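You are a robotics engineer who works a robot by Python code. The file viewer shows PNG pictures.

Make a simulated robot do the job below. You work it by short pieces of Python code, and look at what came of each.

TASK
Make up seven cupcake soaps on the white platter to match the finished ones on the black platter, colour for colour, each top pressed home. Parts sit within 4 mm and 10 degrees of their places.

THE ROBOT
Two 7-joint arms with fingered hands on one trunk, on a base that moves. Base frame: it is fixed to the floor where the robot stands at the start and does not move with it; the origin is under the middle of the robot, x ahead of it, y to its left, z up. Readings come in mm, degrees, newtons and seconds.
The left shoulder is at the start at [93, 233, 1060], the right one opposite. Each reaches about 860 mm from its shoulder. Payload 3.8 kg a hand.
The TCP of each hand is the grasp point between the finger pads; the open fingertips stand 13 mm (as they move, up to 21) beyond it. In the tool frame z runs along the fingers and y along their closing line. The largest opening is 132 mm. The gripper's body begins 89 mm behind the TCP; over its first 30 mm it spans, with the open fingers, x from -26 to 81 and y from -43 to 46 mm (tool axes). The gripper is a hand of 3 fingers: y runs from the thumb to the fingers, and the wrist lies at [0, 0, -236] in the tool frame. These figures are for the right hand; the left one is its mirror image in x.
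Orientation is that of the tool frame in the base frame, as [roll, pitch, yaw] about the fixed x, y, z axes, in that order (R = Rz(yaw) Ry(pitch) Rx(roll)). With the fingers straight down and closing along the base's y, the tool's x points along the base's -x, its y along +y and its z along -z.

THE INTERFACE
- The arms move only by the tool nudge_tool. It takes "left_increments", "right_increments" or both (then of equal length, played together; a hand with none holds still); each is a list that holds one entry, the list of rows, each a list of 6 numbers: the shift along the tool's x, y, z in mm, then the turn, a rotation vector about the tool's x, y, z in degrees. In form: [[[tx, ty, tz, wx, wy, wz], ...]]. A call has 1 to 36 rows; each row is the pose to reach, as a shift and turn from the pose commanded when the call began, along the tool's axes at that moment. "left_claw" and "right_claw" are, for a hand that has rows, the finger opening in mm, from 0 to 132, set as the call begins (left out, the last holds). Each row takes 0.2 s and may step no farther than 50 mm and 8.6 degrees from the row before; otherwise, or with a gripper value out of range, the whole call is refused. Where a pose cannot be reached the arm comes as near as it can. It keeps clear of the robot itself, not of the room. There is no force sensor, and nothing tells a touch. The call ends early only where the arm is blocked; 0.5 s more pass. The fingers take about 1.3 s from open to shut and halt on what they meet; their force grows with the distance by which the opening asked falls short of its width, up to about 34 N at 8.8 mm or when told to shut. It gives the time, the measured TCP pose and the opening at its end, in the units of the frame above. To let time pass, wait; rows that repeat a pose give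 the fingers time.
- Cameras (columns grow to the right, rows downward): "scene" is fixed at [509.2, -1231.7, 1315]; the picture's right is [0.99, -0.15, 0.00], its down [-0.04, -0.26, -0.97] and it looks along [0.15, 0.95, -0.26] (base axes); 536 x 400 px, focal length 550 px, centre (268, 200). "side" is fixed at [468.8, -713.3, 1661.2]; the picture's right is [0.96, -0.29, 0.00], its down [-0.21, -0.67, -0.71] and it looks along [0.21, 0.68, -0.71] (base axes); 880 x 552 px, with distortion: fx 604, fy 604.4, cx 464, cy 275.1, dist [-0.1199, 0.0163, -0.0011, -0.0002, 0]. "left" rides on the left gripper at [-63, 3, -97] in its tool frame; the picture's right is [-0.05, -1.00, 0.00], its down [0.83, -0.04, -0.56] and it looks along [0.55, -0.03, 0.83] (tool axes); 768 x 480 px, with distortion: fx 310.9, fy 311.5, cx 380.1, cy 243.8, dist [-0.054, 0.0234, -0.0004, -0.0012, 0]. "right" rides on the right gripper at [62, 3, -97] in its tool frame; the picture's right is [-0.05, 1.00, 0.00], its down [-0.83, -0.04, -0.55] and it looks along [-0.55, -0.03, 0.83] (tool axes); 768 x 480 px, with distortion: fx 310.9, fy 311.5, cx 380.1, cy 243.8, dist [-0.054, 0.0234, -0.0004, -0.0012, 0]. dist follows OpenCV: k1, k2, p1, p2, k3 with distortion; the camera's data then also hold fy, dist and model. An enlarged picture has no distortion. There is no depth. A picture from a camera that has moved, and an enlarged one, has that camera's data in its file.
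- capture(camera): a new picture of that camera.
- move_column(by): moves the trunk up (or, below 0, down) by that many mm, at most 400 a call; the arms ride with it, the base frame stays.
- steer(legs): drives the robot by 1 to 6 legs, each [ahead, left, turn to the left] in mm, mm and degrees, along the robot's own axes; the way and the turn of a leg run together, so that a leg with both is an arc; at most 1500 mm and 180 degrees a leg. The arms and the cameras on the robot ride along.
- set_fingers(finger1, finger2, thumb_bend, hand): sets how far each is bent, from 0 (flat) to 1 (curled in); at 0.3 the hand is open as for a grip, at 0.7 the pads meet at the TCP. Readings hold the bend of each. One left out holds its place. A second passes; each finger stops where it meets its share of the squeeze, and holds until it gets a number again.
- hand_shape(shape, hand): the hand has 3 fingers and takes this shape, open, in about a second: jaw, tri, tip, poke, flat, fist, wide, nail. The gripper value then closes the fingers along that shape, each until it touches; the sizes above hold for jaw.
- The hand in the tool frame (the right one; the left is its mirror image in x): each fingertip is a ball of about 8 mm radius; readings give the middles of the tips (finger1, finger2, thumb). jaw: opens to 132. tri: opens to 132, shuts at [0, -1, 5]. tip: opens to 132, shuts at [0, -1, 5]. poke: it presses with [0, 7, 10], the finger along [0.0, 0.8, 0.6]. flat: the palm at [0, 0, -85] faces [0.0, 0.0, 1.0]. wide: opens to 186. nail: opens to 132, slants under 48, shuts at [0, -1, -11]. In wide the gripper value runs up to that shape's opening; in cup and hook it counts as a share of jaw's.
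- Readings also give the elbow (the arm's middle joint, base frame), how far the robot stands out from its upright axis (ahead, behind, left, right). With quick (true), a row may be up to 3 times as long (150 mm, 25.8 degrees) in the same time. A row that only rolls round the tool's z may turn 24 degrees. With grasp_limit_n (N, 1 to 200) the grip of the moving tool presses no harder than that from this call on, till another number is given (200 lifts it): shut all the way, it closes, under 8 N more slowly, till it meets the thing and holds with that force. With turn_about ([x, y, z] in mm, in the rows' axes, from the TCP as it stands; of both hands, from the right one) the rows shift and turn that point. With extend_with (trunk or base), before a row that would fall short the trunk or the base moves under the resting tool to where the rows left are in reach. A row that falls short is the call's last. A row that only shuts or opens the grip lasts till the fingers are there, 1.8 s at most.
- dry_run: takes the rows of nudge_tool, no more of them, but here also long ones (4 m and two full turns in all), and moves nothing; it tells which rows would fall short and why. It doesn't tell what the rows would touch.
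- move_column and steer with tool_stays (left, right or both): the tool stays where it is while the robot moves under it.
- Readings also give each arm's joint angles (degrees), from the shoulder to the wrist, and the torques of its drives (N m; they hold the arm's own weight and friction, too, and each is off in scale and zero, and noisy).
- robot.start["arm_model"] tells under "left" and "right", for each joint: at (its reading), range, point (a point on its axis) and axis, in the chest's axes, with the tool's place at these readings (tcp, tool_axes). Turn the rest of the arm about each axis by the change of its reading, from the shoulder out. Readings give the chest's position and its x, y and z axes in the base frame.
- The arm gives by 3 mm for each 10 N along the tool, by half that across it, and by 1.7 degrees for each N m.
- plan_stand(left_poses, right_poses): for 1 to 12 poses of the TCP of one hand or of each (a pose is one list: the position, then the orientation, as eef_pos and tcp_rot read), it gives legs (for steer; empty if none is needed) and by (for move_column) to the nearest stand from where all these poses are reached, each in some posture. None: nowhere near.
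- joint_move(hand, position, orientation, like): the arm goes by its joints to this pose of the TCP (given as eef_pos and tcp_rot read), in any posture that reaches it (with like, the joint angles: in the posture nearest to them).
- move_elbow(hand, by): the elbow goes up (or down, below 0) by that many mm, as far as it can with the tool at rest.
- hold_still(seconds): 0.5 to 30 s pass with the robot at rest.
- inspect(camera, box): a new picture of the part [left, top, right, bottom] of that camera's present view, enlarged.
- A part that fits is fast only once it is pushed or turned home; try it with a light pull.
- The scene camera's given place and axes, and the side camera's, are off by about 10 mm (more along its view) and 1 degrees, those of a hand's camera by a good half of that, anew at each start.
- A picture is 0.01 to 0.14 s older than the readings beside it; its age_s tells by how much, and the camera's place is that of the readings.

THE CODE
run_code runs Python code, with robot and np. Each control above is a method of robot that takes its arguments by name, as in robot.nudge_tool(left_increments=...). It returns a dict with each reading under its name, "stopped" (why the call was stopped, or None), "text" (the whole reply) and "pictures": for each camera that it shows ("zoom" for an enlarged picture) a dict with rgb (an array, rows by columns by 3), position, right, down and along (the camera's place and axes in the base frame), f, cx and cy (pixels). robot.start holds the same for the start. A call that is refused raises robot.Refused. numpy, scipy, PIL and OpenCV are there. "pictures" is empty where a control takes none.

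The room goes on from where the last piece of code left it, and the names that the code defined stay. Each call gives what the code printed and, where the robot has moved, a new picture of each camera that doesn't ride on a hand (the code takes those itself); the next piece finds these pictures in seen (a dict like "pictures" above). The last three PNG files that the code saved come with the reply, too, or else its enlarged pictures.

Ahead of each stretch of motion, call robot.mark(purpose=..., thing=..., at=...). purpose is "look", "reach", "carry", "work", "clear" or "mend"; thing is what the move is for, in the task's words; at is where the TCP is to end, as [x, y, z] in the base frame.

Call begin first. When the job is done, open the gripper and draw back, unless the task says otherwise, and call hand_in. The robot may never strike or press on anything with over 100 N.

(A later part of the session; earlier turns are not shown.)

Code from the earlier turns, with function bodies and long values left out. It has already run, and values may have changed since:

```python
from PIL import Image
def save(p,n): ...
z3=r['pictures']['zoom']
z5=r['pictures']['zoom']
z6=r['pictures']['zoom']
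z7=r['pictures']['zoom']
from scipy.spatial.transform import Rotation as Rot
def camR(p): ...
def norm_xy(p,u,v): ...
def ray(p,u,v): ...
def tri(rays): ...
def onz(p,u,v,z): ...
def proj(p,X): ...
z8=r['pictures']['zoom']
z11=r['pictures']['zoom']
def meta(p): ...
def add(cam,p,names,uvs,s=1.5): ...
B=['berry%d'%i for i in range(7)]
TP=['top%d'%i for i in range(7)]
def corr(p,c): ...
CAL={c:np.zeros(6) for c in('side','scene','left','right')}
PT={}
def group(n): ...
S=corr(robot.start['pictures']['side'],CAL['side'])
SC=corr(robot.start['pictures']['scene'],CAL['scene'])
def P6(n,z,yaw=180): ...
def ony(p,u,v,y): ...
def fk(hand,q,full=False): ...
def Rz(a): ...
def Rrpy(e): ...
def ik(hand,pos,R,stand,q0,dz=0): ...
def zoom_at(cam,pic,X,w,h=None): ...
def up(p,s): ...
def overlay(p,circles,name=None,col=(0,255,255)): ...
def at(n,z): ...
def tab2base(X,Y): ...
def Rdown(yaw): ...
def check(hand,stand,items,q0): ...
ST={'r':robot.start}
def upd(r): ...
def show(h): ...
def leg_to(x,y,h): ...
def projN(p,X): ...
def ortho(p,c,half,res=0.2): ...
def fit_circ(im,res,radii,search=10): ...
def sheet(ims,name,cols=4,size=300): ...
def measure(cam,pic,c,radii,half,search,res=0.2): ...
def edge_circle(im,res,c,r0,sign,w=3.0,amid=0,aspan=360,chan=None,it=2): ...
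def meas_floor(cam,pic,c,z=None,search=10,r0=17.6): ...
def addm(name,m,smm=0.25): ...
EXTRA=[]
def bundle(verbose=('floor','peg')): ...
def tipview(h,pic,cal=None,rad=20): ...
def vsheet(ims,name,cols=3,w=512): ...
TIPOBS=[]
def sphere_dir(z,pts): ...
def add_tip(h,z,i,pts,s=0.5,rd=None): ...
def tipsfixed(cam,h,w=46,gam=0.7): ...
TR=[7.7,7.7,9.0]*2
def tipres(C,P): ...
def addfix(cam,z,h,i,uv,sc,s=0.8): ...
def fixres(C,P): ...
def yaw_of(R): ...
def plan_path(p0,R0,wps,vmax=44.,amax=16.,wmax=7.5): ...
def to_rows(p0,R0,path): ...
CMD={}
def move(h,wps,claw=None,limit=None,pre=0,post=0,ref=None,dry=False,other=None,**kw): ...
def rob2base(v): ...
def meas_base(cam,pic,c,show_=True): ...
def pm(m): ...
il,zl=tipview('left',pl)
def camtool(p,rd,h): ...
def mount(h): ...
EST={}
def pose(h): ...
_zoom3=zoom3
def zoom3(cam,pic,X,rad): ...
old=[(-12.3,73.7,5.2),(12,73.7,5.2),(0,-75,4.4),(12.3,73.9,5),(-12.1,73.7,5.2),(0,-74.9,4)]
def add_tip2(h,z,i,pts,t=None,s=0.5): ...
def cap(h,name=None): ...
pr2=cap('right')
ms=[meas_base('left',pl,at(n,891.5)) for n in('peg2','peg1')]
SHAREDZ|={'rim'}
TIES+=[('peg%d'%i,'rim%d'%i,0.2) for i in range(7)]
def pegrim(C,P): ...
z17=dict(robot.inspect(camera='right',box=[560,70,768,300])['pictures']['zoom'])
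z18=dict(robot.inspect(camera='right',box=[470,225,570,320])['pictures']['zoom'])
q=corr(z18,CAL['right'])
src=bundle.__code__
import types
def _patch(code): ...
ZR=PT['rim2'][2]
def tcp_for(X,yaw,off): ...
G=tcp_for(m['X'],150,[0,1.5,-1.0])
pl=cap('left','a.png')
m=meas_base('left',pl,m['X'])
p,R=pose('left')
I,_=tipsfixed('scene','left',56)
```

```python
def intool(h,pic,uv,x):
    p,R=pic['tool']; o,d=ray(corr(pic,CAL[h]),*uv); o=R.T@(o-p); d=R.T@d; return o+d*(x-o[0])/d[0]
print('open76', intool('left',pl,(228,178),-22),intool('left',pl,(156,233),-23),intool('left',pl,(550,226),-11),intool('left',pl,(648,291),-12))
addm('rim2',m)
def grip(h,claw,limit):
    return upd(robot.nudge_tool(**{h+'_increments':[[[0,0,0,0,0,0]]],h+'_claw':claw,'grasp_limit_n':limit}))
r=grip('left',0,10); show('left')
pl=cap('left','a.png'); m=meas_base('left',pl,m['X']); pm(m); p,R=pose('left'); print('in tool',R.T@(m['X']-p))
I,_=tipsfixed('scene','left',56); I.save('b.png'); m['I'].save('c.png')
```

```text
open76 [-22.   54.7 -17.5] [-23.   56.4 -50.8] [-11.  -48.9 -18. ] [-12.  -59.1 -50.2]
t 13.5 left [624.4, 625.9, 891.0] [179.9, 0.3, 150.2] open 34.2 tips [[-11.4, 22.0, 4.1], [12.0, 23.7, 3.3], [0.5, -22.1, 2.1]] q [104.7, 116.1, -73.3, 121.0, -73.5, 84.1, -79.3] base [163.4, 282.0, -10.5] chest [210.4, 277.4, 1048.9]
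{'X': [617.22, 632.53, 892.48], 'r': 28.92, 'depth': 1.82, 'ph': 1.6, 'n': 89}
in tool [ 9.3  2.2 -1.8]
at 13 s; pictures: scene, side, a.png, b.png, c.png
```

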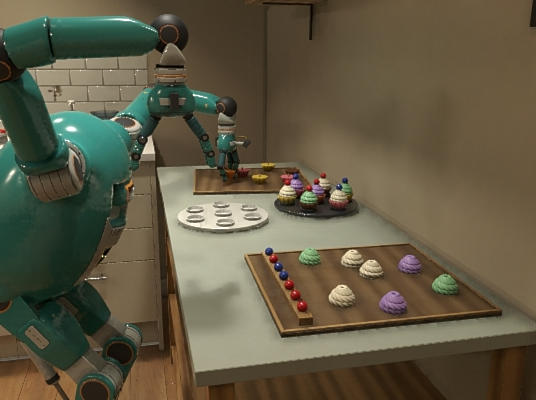

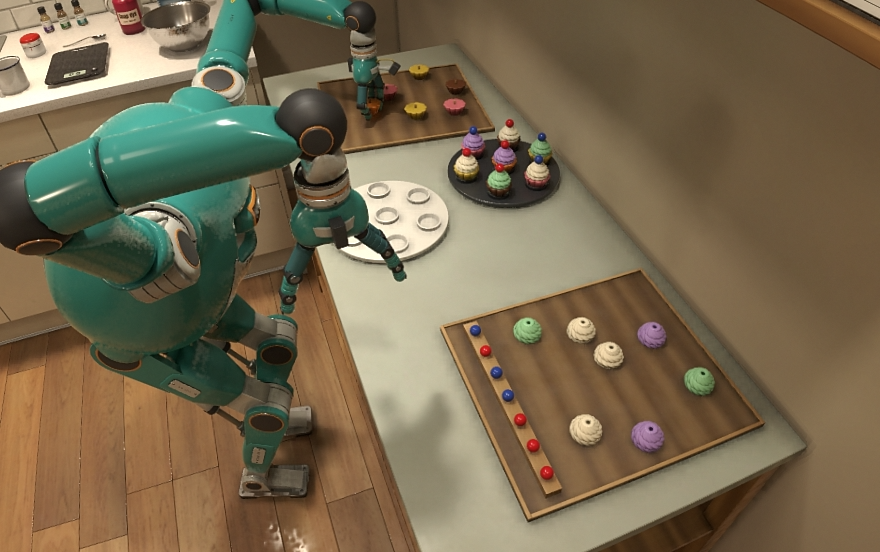

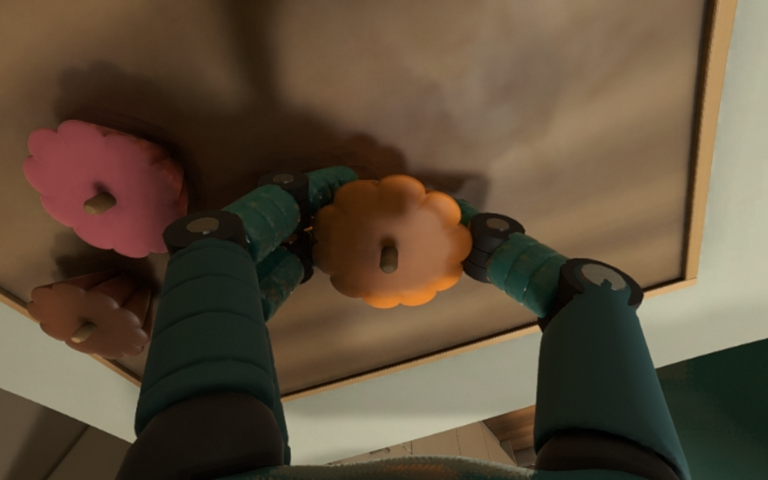

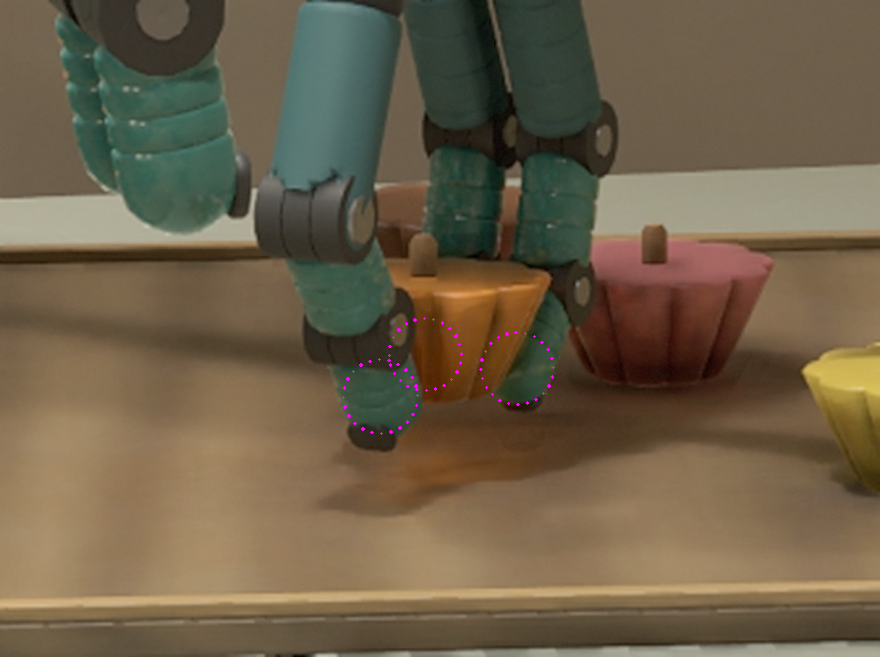

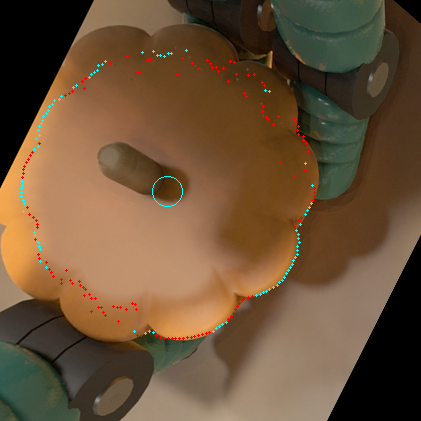

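```python
def base_free(h,pic,X0):
    X=np.array(X0,float); o=corr(pic,CAL[h])['position']
    for k in range(3):
        m=meas_base(h,pic,X); X=o+(m['X']-o)*28.0/m['r']
    m['X3']=X; return m
m=base_free('left',pl,[625,628,908]); pm(m); print(m['X3'],'in tool',R.T@(m['X3']-p)); m['I'].save('a.png')
zz=zoom_at('scene',SC,m['X3']-[0,0,10],50); overlay(up(corr(zz,CAL['scene']),1.6),[(m['X3'],28),(m['X3']-[0,0,24],17),(m['X3']+[0,0,9],0)],'b.png')
zz=zoom_at('side',S,m['X3']-[0,0,10],70); overlay(corr(zz,CAL['side']),[(m['X3'],28),(m['X3']-[0,0,24],17),(m['X3']+[0,0,9],0)],'c.png')
```

```text
{'X': [624.39, 629.76, 909.35], 'r': 28.0, 'depth': 2.89, 'ph': 35.83, 'n': 119}
[624.4 629.8 909.3] in tool [  1.6   3.3 -18.6]
at 13 s; pictures: a.png, b.png, c.png
```

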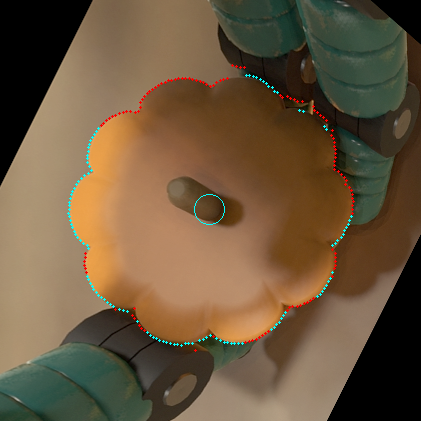

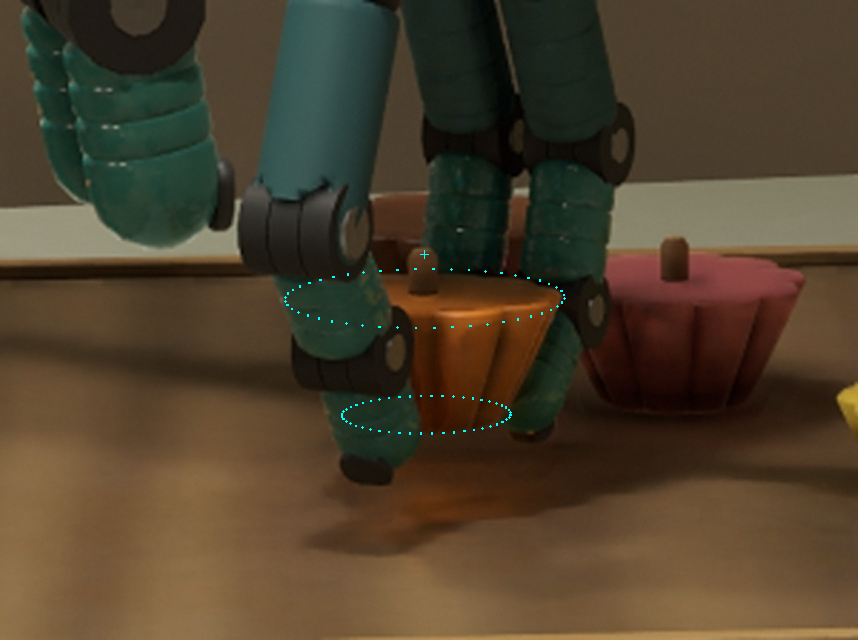

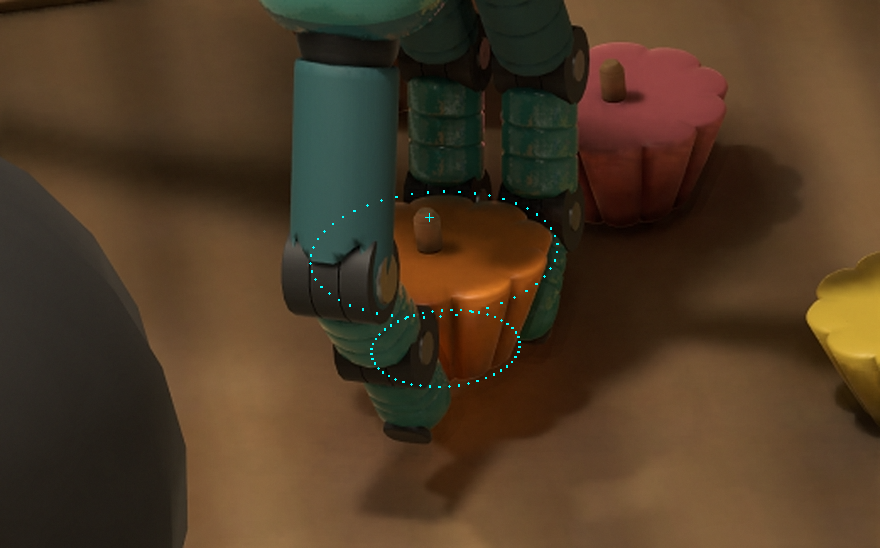

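```python
ZF=PT['floor6'][2]
Pl=tcp_for(at('floor6',ZF+24),150,[0.7,2.2,-1.0]); print(Pl)
robot.mark(purpose='carry',thing='orange base',at=[float(x) for x in Pl])
p,R=pose('left')
r=move('left',[dict(p=p+[0,0,65],yaw=150,v=25,r=40),dict(p=Pl+[0,0,62],r=30),dict(p=Pl+[0,0,25],v=20)]); show('left')
pl=cap('left','a.png'); p,R=pose('left'); print(p)
q=corr(pl,CAL['left']); print([(i,proj(q,PT['floor%d'%i])) for i in range(7)])
m=base_free('left',pl,p+R@[1.6,3.3,-18.6]); pm(m); print('in tool',R.T@(m['X3']-p))
```

```text
[583.8 228.  897.5]
t 17.1 left [583.1, 230.7, 922.5] [-180.0, -0.3, 150.2] open 5.7 tips [[-12.1, 5.2, 2.5], [11.6, 7.2, 3.3], [-0.3, -7.5, 2.1]] q [127.3, 48.7, -72.2, 109.8, -74.3, 93.2, -19.2] base [163.4, 282.0, -10.5] chest [212.1, 276.1, 1045.8]
[583.9 230.6 922.2]
[(0, array([385. , 297.5])), (1, array([261.3, 238. ])), (2, array([229.9,  71.3])), (3, array([412. , -51.8])), (4, array([568.3,  91.4])), (5, array([514. , 249.4])), (6, array([394.7, 173.6]))]
{'X': [570.3, 234.7, 929.05], 'r': 27.76, 'depth': 2.08, 'ph': 29.35, 'n': 66}
in tool [14.5 -3.3 -5.9]
at 17 s; pictures: scene, side, a.png
```

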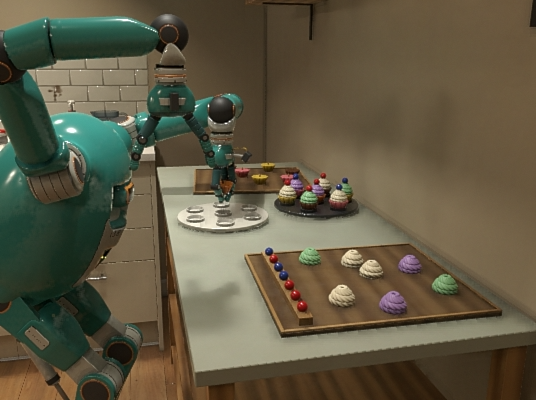

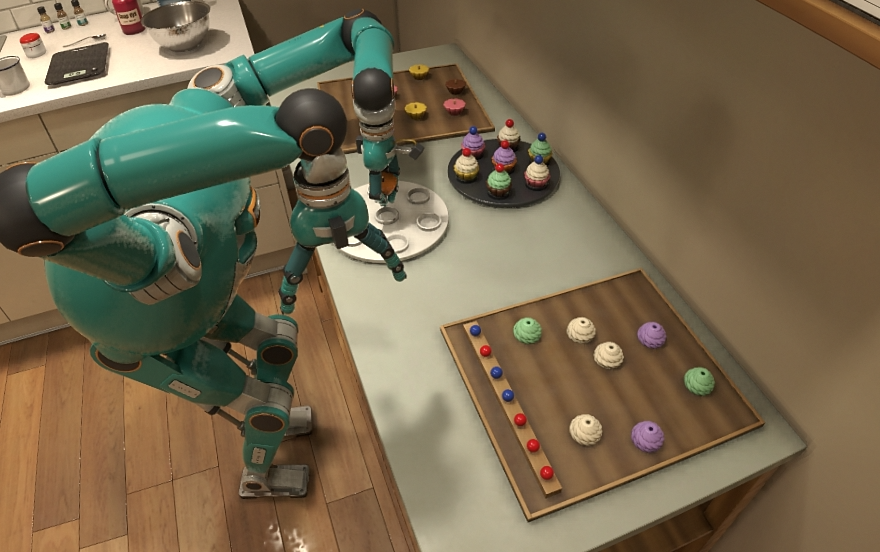

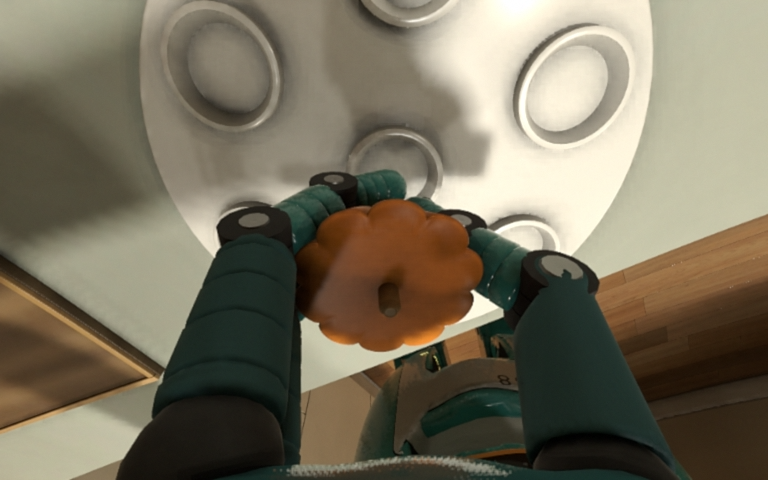

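```python
X=p+[0,0,25]
zz=zoom_at('scene',SC,X,60); save(up(zz,1.6),'a.png'); zs1=zz
zz=zoom_at('side',S,X,80); save(zz,'b.png'); zs2=zz
m=base_free('left',pl,p+R@[1.6,3.3,-36]); pm(m); print('in tool',R.T@(m['X3']-p)); save(m['z'],'c.png')
```

```text
{'X': [585.17, 235.4, 958.8], 'r': 28.16, 'depth': 1.56, 'ph': 4.51, 'n': 115}
in tool [  1.1   4.8 -37. ]
at 17 s; pictures: a.png, b.png, c.png
```

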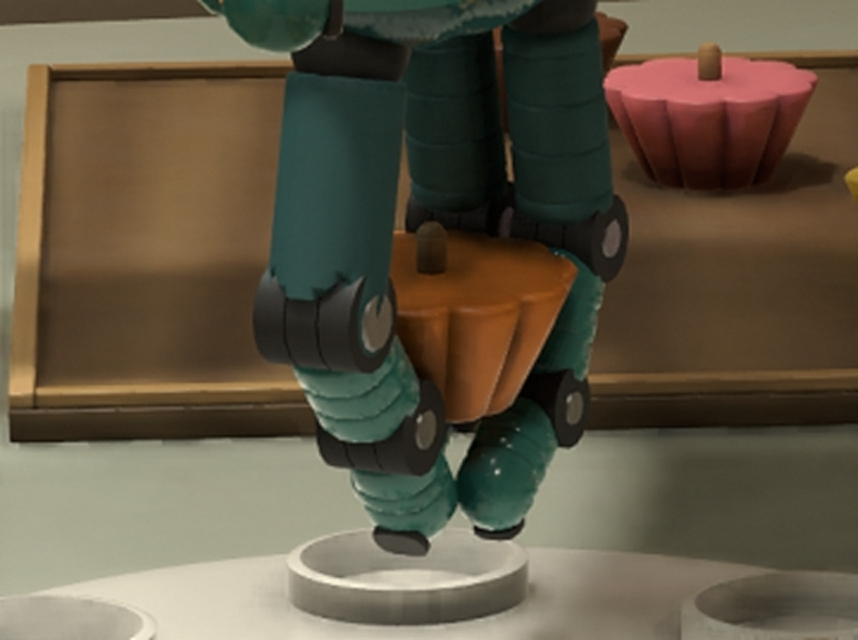

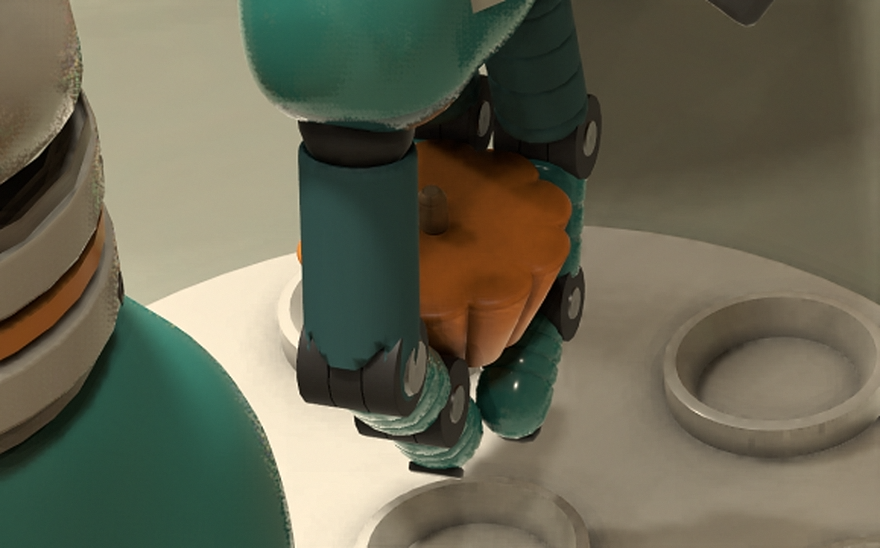

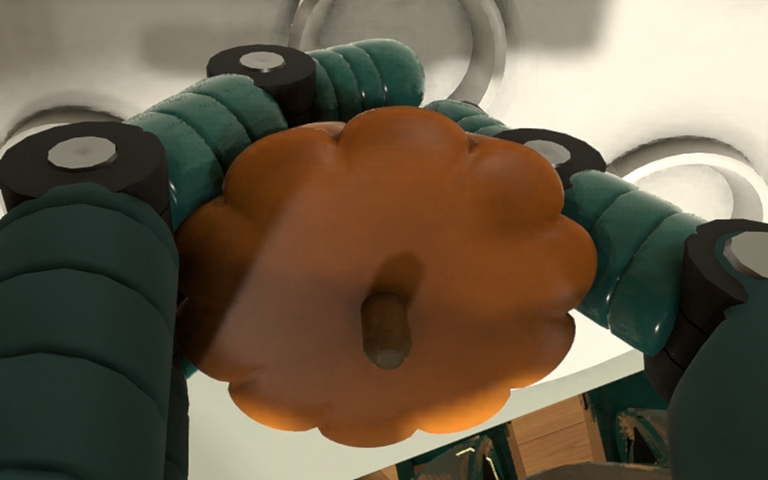

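```python
fs={i:meas_floor('left',pl,PT['floor%d'%i],None,5,17.4) for i in (2,4)}
for i,f in fs.items(): print(i,f['X']-PT['floor%d'%i],f['r'],f['n']); addm('floor%d'%i,f)
bundle(('floor6','rim2'))
ZF=PT['floor6'][2]
Pl=tcp_for(at('floor6',ZF+24),150,[0.3,1.8,-1.0]); print(Pl)
robot.mark(purpose='carry',thing='orange base',at=[float(x) for x in Pl])
r=move('left',[dict(p=Pl,yaw=150,v=12)],claw=18); show('left')
pl=cap('left'); p,R=pose('left'); print(p); a1=Image.fromarray(pl['rgb']); b1=Image.fromarray(zoom_at('scene',SC,p+[0,0,5],60)['rgb'])
r=grip('left',31,10); show('left')
pl=cap('left'); a2=Image.fromarray(pl['rgb']); b2=Image.fromarray(zoom_at('scene',SC,p+[0,0,5],60)['rgb'])
vsheet([a1,b1,a2,b2],'a.png',2,640)
```

```text
2 [0.3 0.5 0. ] 17.54804754953777 59
4 [0.5 0.7 0. ] 17.69417309786552 120
left [-6.75, 6.85, -6.44, 0.3, 0.2, 0.15] sd [0.7, 0.58, 0.59, 0.23, 0.23, 0.15]
right [4.41, 5.12, -3.55, 0.16, -0.05, -0.16] sd [0.47, 0.43, 0.56, 0.11, 0.1, 0.09]
floor6 [584.4 230.5 874.3] [0.5 0.6 0.9]
rim2 [625.7 629.3 892.4] [0.7 0.6 1.3]
rms/sigma 0.25 nuis rms 0.24
[583.8 228.8 897.3]
t 20.0 left [584.5, 227.0, 897.8] [-180.0, 0.2, 149.8] open 18.4 tips [[-12.5, 17.0, 5.1], [12.4, 18.2, 5.4], [0.2, -17.9, 3.9]] q [125.1, 47.8, -73.5, 110.9, -77.4, 91.3, -18.7] base [163.4, 282.0, -10.5] chest [212.1, 276.1, 1045.8]
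[584.4 227.4 898. ]
t 20.8 left [584.6, 227.2, 897.8] [-180.0, 0.2, 149.8] open 31.4 tips [[-12.1, 23.4, 4.9], [12.1, 23.5, 5.0], [-0.5, -25.1, 3.9]] q [125.1, 47.8, -73.5, 110.9, -77.4, 91.3, -18.7] base [163.4, 282.0, -10.5] chest [212.1, 276.1, 1045.8]
at 21 s; pictures: scene, side, a.png
```

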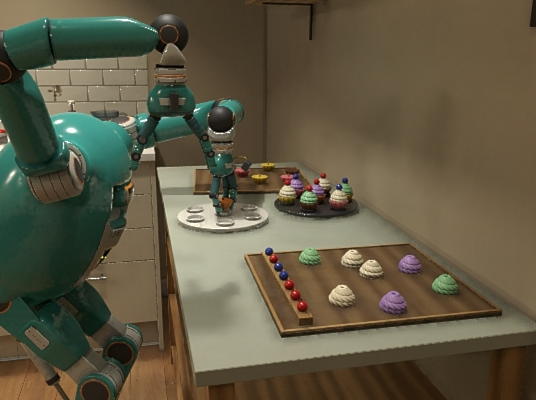

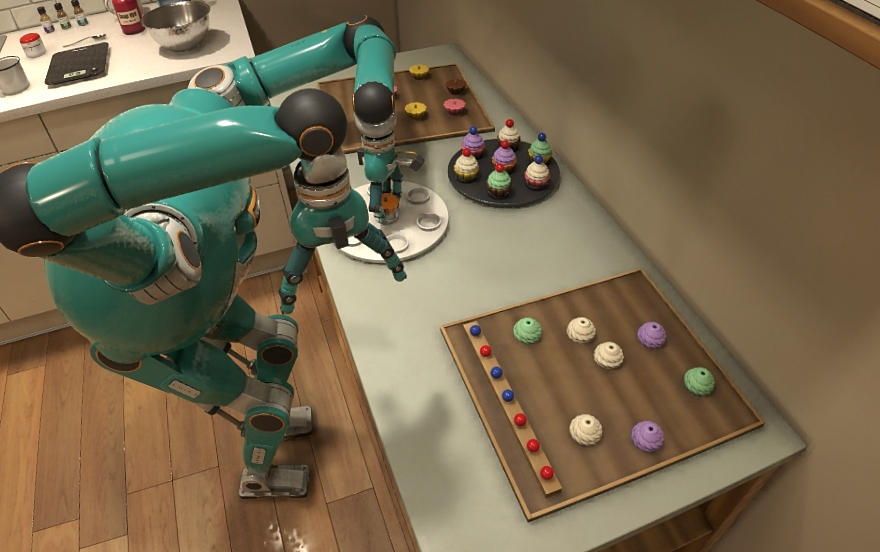

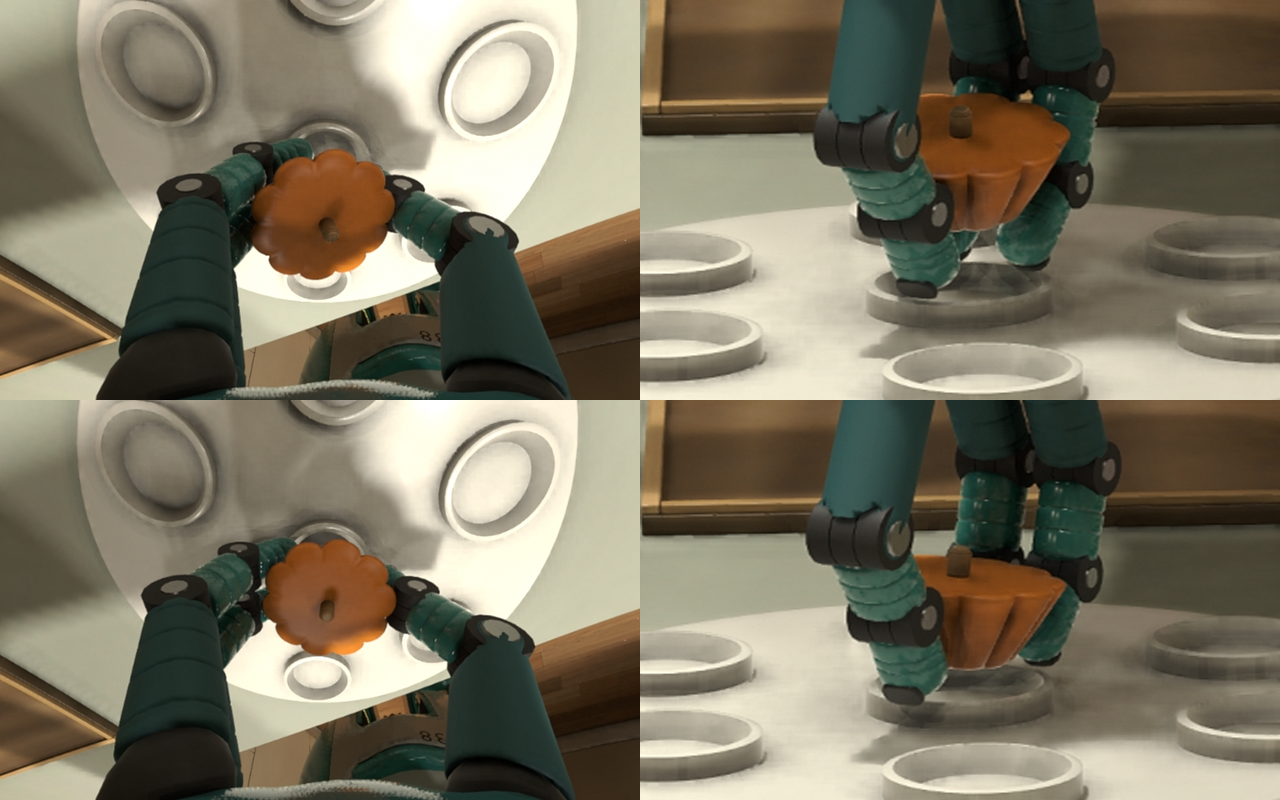

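```python
ims=[]
for c in (43,54):
    r=grip('left',c,10); show('left'); pl=cap('left'); p,R=pose('left')
    m=base_free('left',pl,p+R@[0,2,-8 if c==43 else -1]); pm(m); print('rim',m['X3'],'in tool',R.T@(m['X3']-p))
    ims+=[Image.fromarray(pl['rgb']),Image.fromarray(zoom_at('scene',SC,p+[0,0,0],60)['rgb'])]
vsheet(ims,'a.png',2,640)
```

```text
t 21.4 left [584.6, 227.2, 897.8] [-180.0, 0.2, 149.8] open 43.0 tips [[-12.3, 28.5, 6.4], [11.6, 30.2, 4.8], [0.5, -31.0, 3.9]] q [125.1, 47.8, -73.5, 110.9, -77.4, 91.3, -18.7] base [163.4, 282.0, -10.5] chest [212.1, 276.1, 1045.8]
{'X': [583.68, 229.3, 902.79], 'r': 28.0, 'depth': 3.26, 'ph': 35.52, 'n': 160}
rim [583.7 229.3 902.8] in tool [ 1.6  1.1 -4.8]
t 22.0 left [584.6, 227.1, 897.9] [-180.0, 0.2, 149.8] open 52.8 tips [[-11.6, 35.0, 5.0], [11.7, 35.5, 4.6], [0.6, -36.0, 4.3]] q [125.1, 47.8, -73.5, 110.9, -77.4, 91.3, -18.7] base [163.4, 282.0, -10.5] chest [212.1, 276.1, 1045.8]
{'X': [584.93, 230.64, 898.4], 'r': 28.0, 'depth': 3.09, 'ph': 36.0, 'n': 234}
rim [584.9 230.6 898.4] in tool [ 1.2  3.  -0.3]
at 22 s; pictures: scene, side, a.png
```

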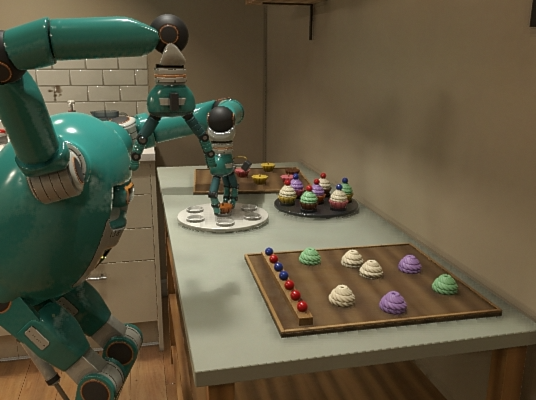

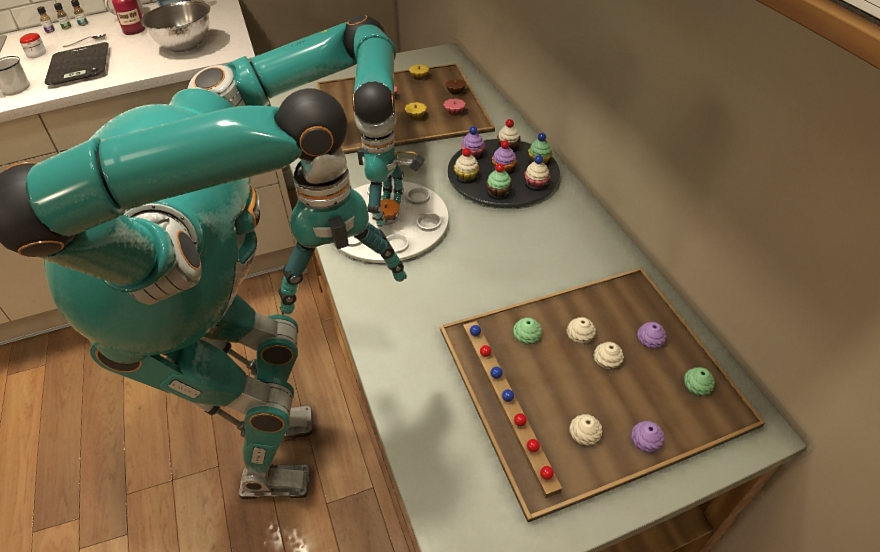

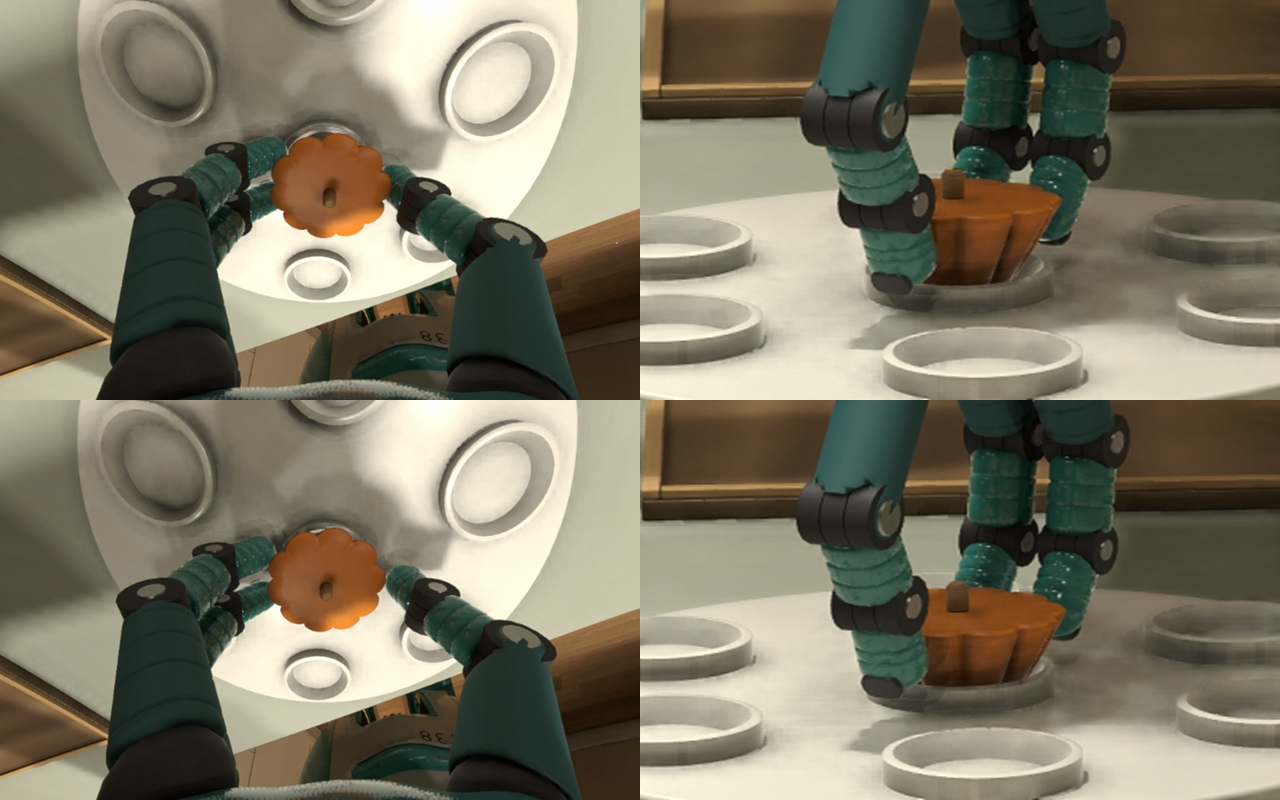

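```python
addm('seat6',m); SHAREDZ|={'seat'}; PT['seat6']=m['X3'].copy(); TIES+=[('seat%d'%i,'floor%d'%i,0.6) for i in range(7)]
CE={}
def fuse(h,gp=0.5,gr=0.35):
    pm_,Rm_=pose(h)
    if h not in CMD or CMD[h] is None: CE[h]=(pm_,Rm_); return
    p,R=CMD[h]; CE[h]=(p+gp*(pm_-p),Rot.from_rotvec(gr*Rot.from_matrix(Rm_@R.T).as_rotvec()).as_matrix()@R)
def go(h,wps,**kw):
    if h not in CE: fuse(h)
    r=move(h,wps,ref=CE[h],**kw)
    if kw.get('dry'): return
    pic=cap(h); 
    if r.get('stopped') or 'short' in r['text']: CMD[h]=None
    e=pose(h)[0]-(CMD[h][0] if CMD[h] else pose(h)[0]); fuse(h); print('  t %.1f at'%r['time_s'],pose(h)[0],'err',e,'rpy',r[h+'_tcp_rot'],'open',r[h+'_opening'])
    return pic
def fl(v): return [float(x) for x in v]
def reach_base(i,name,yaw=150,zh=950):
    p,R=pose('left'); X=at('peg%d'%i,zh)
    robot.mark(purpose='clear',thing='base on the white platter',at=fl(p+[0,0,30]))
    r=grip('left',72,10)
    robot.mark(purpose='reach',thing=name,at=fl(at('peg%d'%i,889)))
    wps=[dict(p=[p[0],p[1],965],yaw=150,v=25,r=35)]
    if X[0]>720: wps.append(dict(p=[690,470,975],r=100))
    wps.append(dict(p=X,yaw=yaw))
    return go('left',wps)
def look_bases(pic,idx):
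    out={}
    for i in idx:
        n='rim%d'%i; X=PT[n] if n in PT else at('peg%d'%i,PT['rim2'][2])
        m=meas_base('left',pic,X); print(n,end=' '); pm(m); out[i]=m
    return out
pl=reach_base(1,'pink base'); save(pl,'a.png')
ms=look_bases(pl,[1,0]); sheet([m['I'] for m in ms.values()],'b.png',2,400)
```

```text
t 26.6 at [683.3 718.1 949.9] err [-0.1 -1.6 -0.1] rpy [-179.9, 0.3, 149.8] open 71.3
rim1 {'X': [682.91, 719.39, 892.44], 'r': 28.13, 'depth': 3.08, 'ph': 4.27, 'n': 237}
rim0 {'X': [639.86, 790.9, 892.44], 'r': 27.63, 'depth': 2.78, 'ph': 4.51, 'n': 163}
at 27 s; pictures: scene, side, a.png, b.png
```

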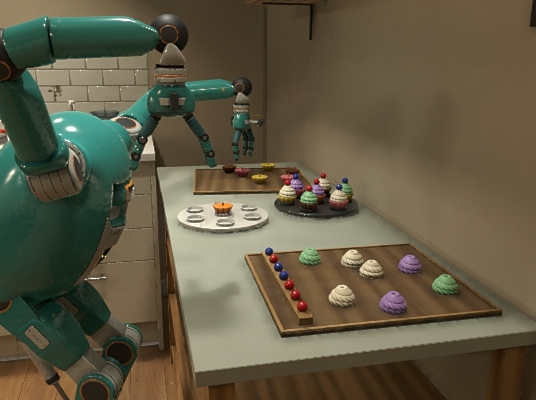

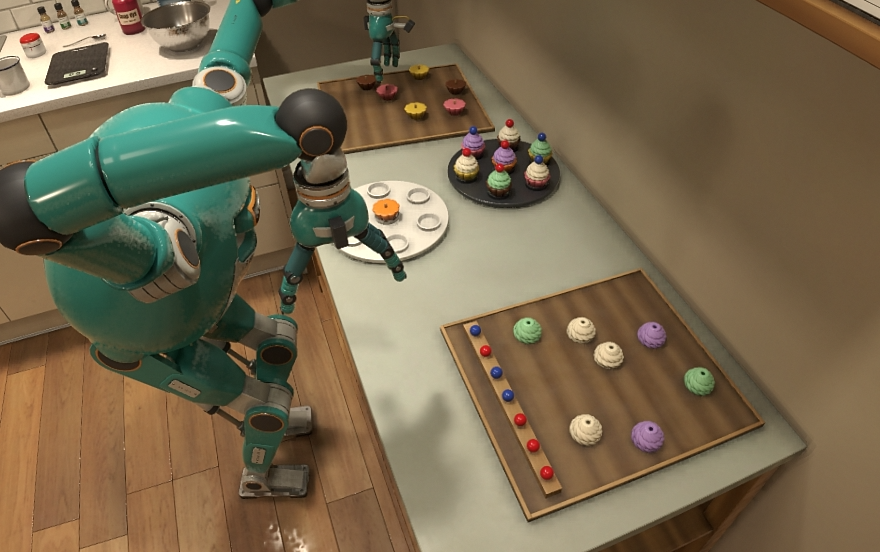

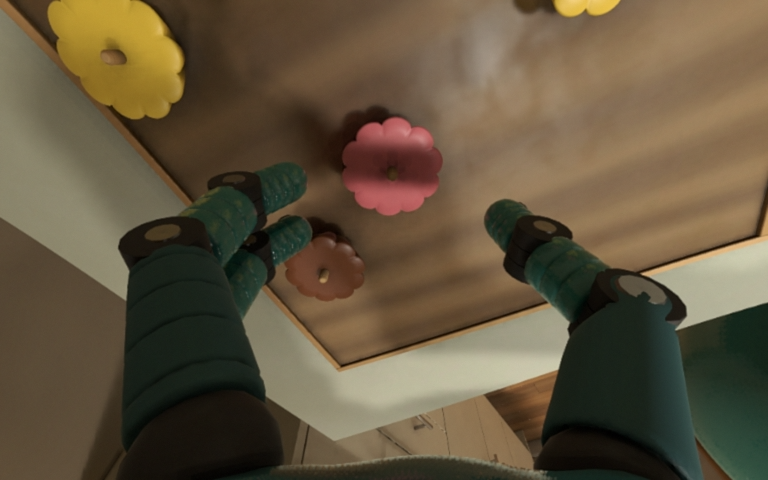

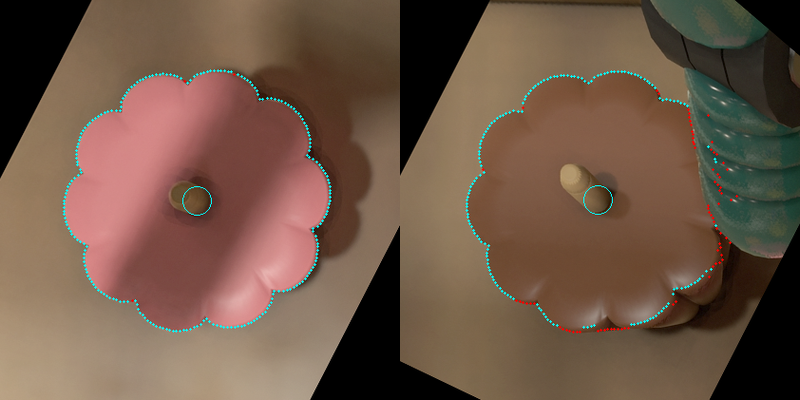

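```python
addm('rim1',ms[1]); addm('rim0',ms[0],0.5)
m4=look_bases(pl,[4])[4]
if m4['n']>130: addm('rim4',m4,0.7)
bundle(('rim','peg','seat6'))
def pick_base(X,name,yaw=150):
    G=tcp_for([X[0],X[1],PT['rim2'][2]],yaw,[0,1.5,-3.0])
    robot.mark(purpose='reach',thing=name,at=fl(G))
    go('left',[dict(p=G+[0,0,25],yaw=yaw),dict(p=G,v=16)])
    grip('left',44,10); pic=cap('left'); p,R=pose('left')
    m=base_free('left',pic,p+R@[0,2,-5]); print('held: open',ST['r']['left_opening'],'in tool',R.T@(m['X3']-p),'n',m['n'],'ph %.1f'%m['ph'])
    return pic,R.T@(m['X3']-p)
pl,off=pick_base(ms[1]['X'],'pink base'); save(pl,'a.png')
save(up(zoom_at('scene',SC,pose('left')[0],56),1.5),'b.png')
```

```text
rim4 {'X': [789.56, 806.06, 892.44], 'r': 28.1, 'depth': 2.75, 'ph': 28.31, 'n': 151}
left [-6.7, 6.86, -6.41, 0.29, 0.21, 0.18] sd [0.65, 0.57, 0.57, 0.22, 0.21, 0.13]
right [4.41, 5.12, -3.55, 0.15, -0.05, -0.15] sd [0.47, 0.43, 0.56, 0.11, 0.1, 0.09]
peg0 [640.2 790.8 901.2] [0.9 1.1 0.9]
peg1 [683.2 719.4 901.2] [0.6 0.7 0.9]
peg2 [625.7 629.2 901.2] [0.6 0.6 0.9]
peg3 [733.1 604.8 901.2] [1.  2.  0.9]
peg4 [789.7 806.1 901.2] [0.9 1.3 0.9]
peg5 [863.3 695.9 901.2] [1.2 2.3 0.9]
peg6 [831.1 594.7 901.2] [1.1 2.1 0.9]
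rim0 [640.2 790.8 892.6] [0.9 1.1 0.9]
rim1 [683.2 719.4 892.6] [0.6 0.7 0.9]
rim2 [625.7 629.2 892.6] [0.6 0.5 0.9]
rim4 [789.7 806.1 892.6] [0.8 1.3 0.9]
seat6 [584.5 230.7 897.6] [0.7 0.6 1.9]
rms/sigma 0.25 nuis rms 0.23
  t 27.9 at [682.8 717.6 888.5] err [ 0.6 -0.5 -1.1] rpy [-180.0, 0.2, 149.8] open 71.3
held: open 42.5 in tool [ 0.6  1.8 -5.3] n 148 ph 2.5
at 29 s; pictures: scene, side, a.png, b.png
```

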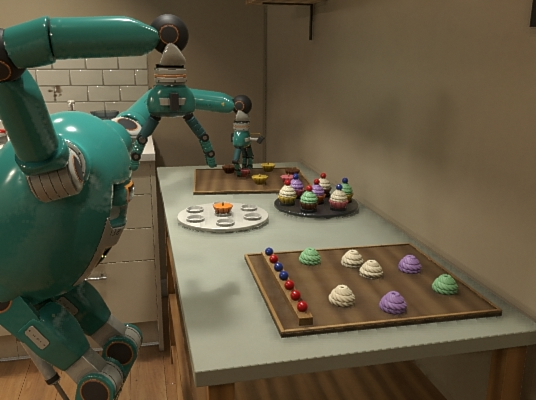

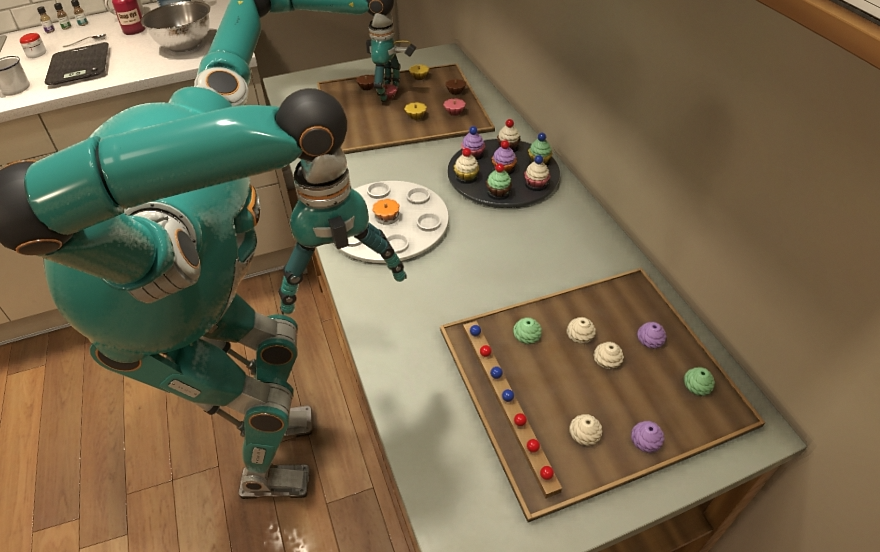

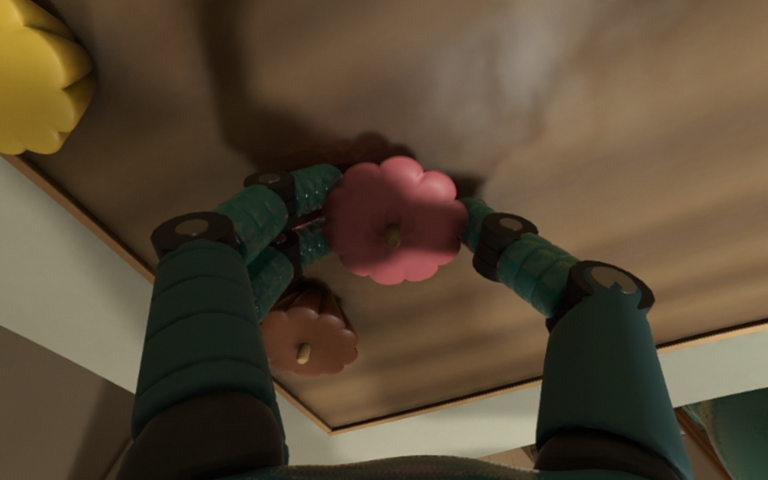

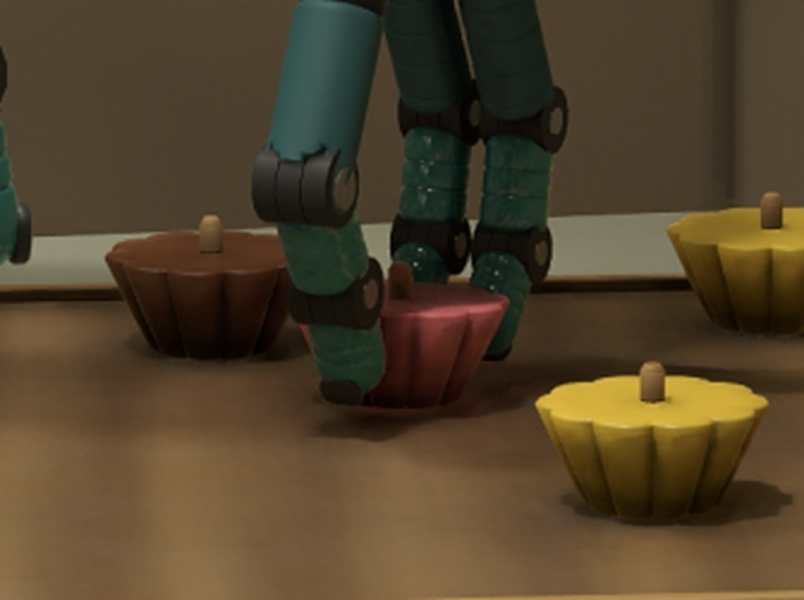

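```python
def place_base(k,name,off,yaw=150,zc=950):
    Pl=tcp_for(at('floor%d'%k,PT['floor6'][2]+24),yaw,[off[0]*.5,off[1],-3.0]); p,R=pose('left')
    robot.mark(purpose='carry',thing=name,at=fl(Pl))
    wps=[dict(p=[p[0],p[1],zc],yaw=yaw_of(CE['left'][1]),v=25,r=35)]
    if p[0]>760: wps.append(dict(p=[680,490,zc+10],yaw=yaw,r=100))
    wps+=[dict(p=[Pl[0],Pl[1],zc+5],yaw=yaw,r=28),dict(p=Pl+[0,0,18],v=25,r=0),dict(p=Pl,v=9)]
    pic=go('left',wps); p,R=pose('left')
    m=base_free('left',pic,p+R@np.array(off)); print('  rim',m['X3'],'from ring',m['X3']-PT['floor%d'%k],'in tool',R.T@(m['X3']-p),'n',m['n'])
    return pic,m['X3']-PT['floor%d'%k]
pl,d=place_base(3,'pink base',off); save(pl,'a.png')
save(up(zoom_at('scene',SC,pose('left')[0],56),1.5),'b.png')
```

```text
t 33.6 at [661.6 186.3 895.2] err [ 1.3  1.  -0. ] rpy [-179.8, 0.2, 150.0] open 41.7
  rim [661.7 188.2 902.6] from ring [ 0.8  1.2 28.4] in tool [ 0.9  1.7 -7.5] n 114
at 34 s; pictures: scene, side, a.png, b.png
```

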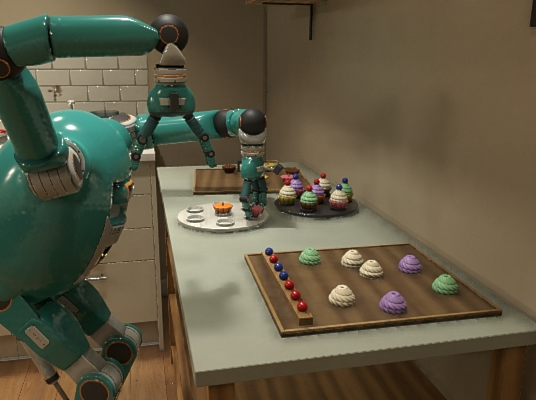

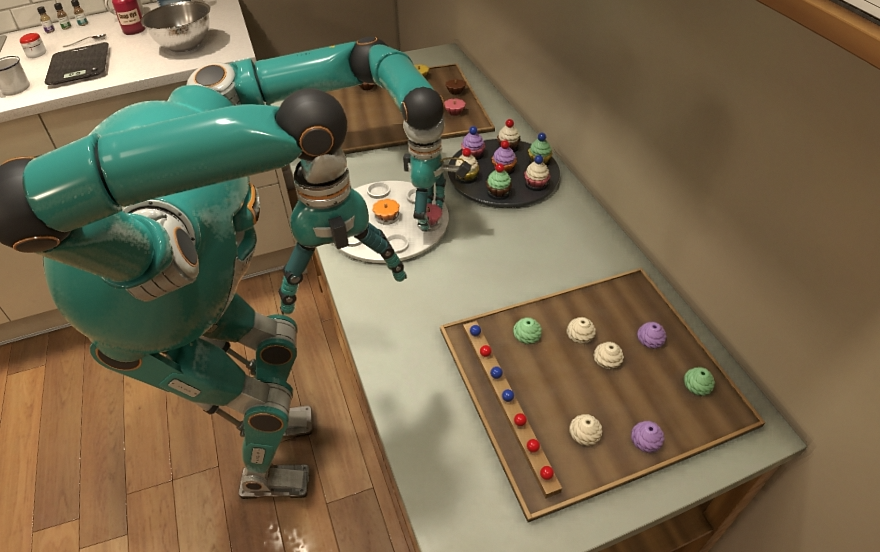

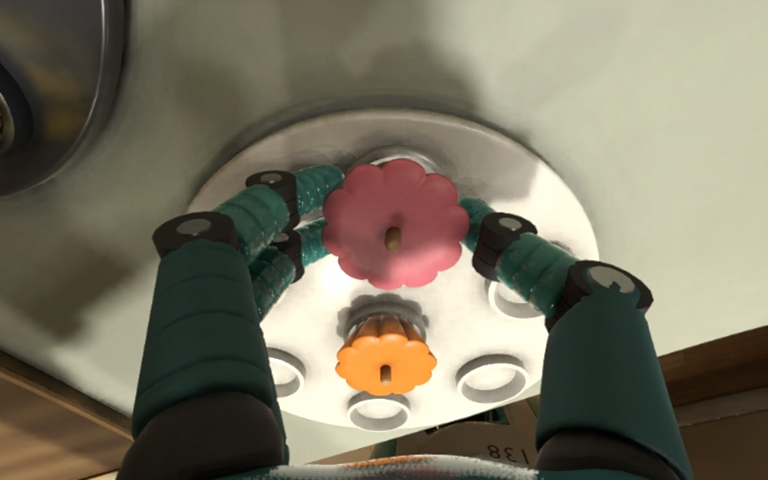

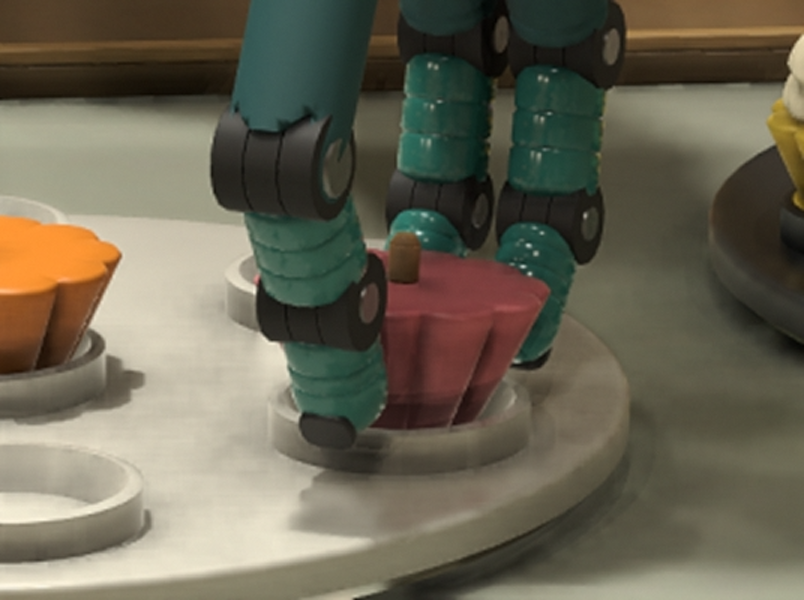

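```python
S=corr(robot.start['pictures']['side'],CAL['side']); SC=corr(robot.start['pictures']['scene'],CAL['scene'])
q3=corr(z3,CAL['side']); q7=corr(z7,CAL['scene'])
print('far corner',tri([ray(q3,714,95),ray(q7,491,86)]))
zc=tri([ray(S,331.5,152.5),ray(q7,90,184)]); print('near corner',zc)
for uv in [(0,185),(300,150),(714,95),(800,250),(880,385)]: print(onz(q3,*uv,874))
q5=corr(z5,CAL['side']); q6=corr(z6,CAL['scene']); q8=corr(z8,CAL['right']); q11=corr(z11,CAL['side'])
print('tops tray corner',tri([ray(q5,109,62),ray(q8,674,55)]),tri([ray(q11,843,408),ray(q8,235,441)]))
```

```text
far corner (array([914.7, 859.6, 865.3]), [2.1, 2.1])
near corner (array([505.6, 512.8, 863.2]), [0.6, 0.6])
[559.5 849.6 874. ]
[701.9 843.5 874. ]
[907.5 841.5 874. ]
[902.9 683.5 874. ]
[901.6 560.5 874. ]
tops tray corner (array([614.5, -76.1, 874.8]), [1.9, 1.9]) (array([1038.6, -407.2,  871.3]), [1.4, 1.4])
at 34 s; pictures: none, as the robot has not moved
```

```python
def hold_check():
    pic=cap('left'); p,R=pose('left')
    m=base_free('left',pic,p+R@[0,2,-5]); off=R.T@(m['X3']-p); print('held: open',ST['r']['left_opening'],'in tool',off,'n',m['n'])
    return pic,off
def release_base(k):
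    p,R=pose('left'); robot.mark(purpose='clear',thing='base on the white platter',at=fl(p+[0,0,30]))
    grip('left',72,10); pic=cap('left')
    m=base_free('left',pic,at('floor%d'%k,898.3)); print('seated',k,m['X3'],'from ring',m['X3']-PT['floor%d'%k],'n',m['n'])
    if m['n']>200: addm('seat%d'%k,m); PT['seat%d'%k]=m['X3'].copy()
    return m
def direct_pick(i,name,yaw):
    p,R=pose('left'); G=tcp_for(at('peg%d'%i,PT['rim2'][2]),yaw,[0,1.5,-1.0])
    robot.mark(purpose='reach',thing=name,at=fl(G))
    wps=[dict(p=[p[0],p[1],955],yaw=150,v=25,r=35)]
    if G[0]>720: wps.append(dict(p=[680,490,965],yaw=(150+yaw)/2,r=100))
    wps+=[dict(p=[G[0],G[1],945],yaw=yaw,r=25),dict(p=G+[0,0,20],v=25,r=0),dict(p=G,v=14)]
    pic=go('left',wps); p,R=pose('left'); m=meas_base('left',pic,at('peg%d'%i,PT['rim2'][2])); o=R.T@(m['X']-p); print('  before closing, in tool',o,'n',m['n'])
    if m['n']>180: addm('rim%d'%i,m)
    return pic,o
m=release_base(3)
pl,o=direct_pick(0,'brown base',125); save(pl,'a.png')
if np.linalg.norm(o[:2]-[0,1.5])<3.5:
    grip('left',45,10); pl,off=hold_check(); save(pl,'b.png')
```

```text
seated 3 [661.  187.5 898.4] from ring [ 0.1  0.4 24.2] n 231
  t 39.7 at [637.4 791.6 890.8] err [-1.5  1.6 -0.8] rpy [179.9, -0.2, 125.3] open 70.9
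  before closing, in tool [-2.   2.3 -1.8] n 231
held: open 44.0 in tool [-2.4  2.7 -2.7] n 190
at 41 s; pictures: scene, side, a.png, b.png
```

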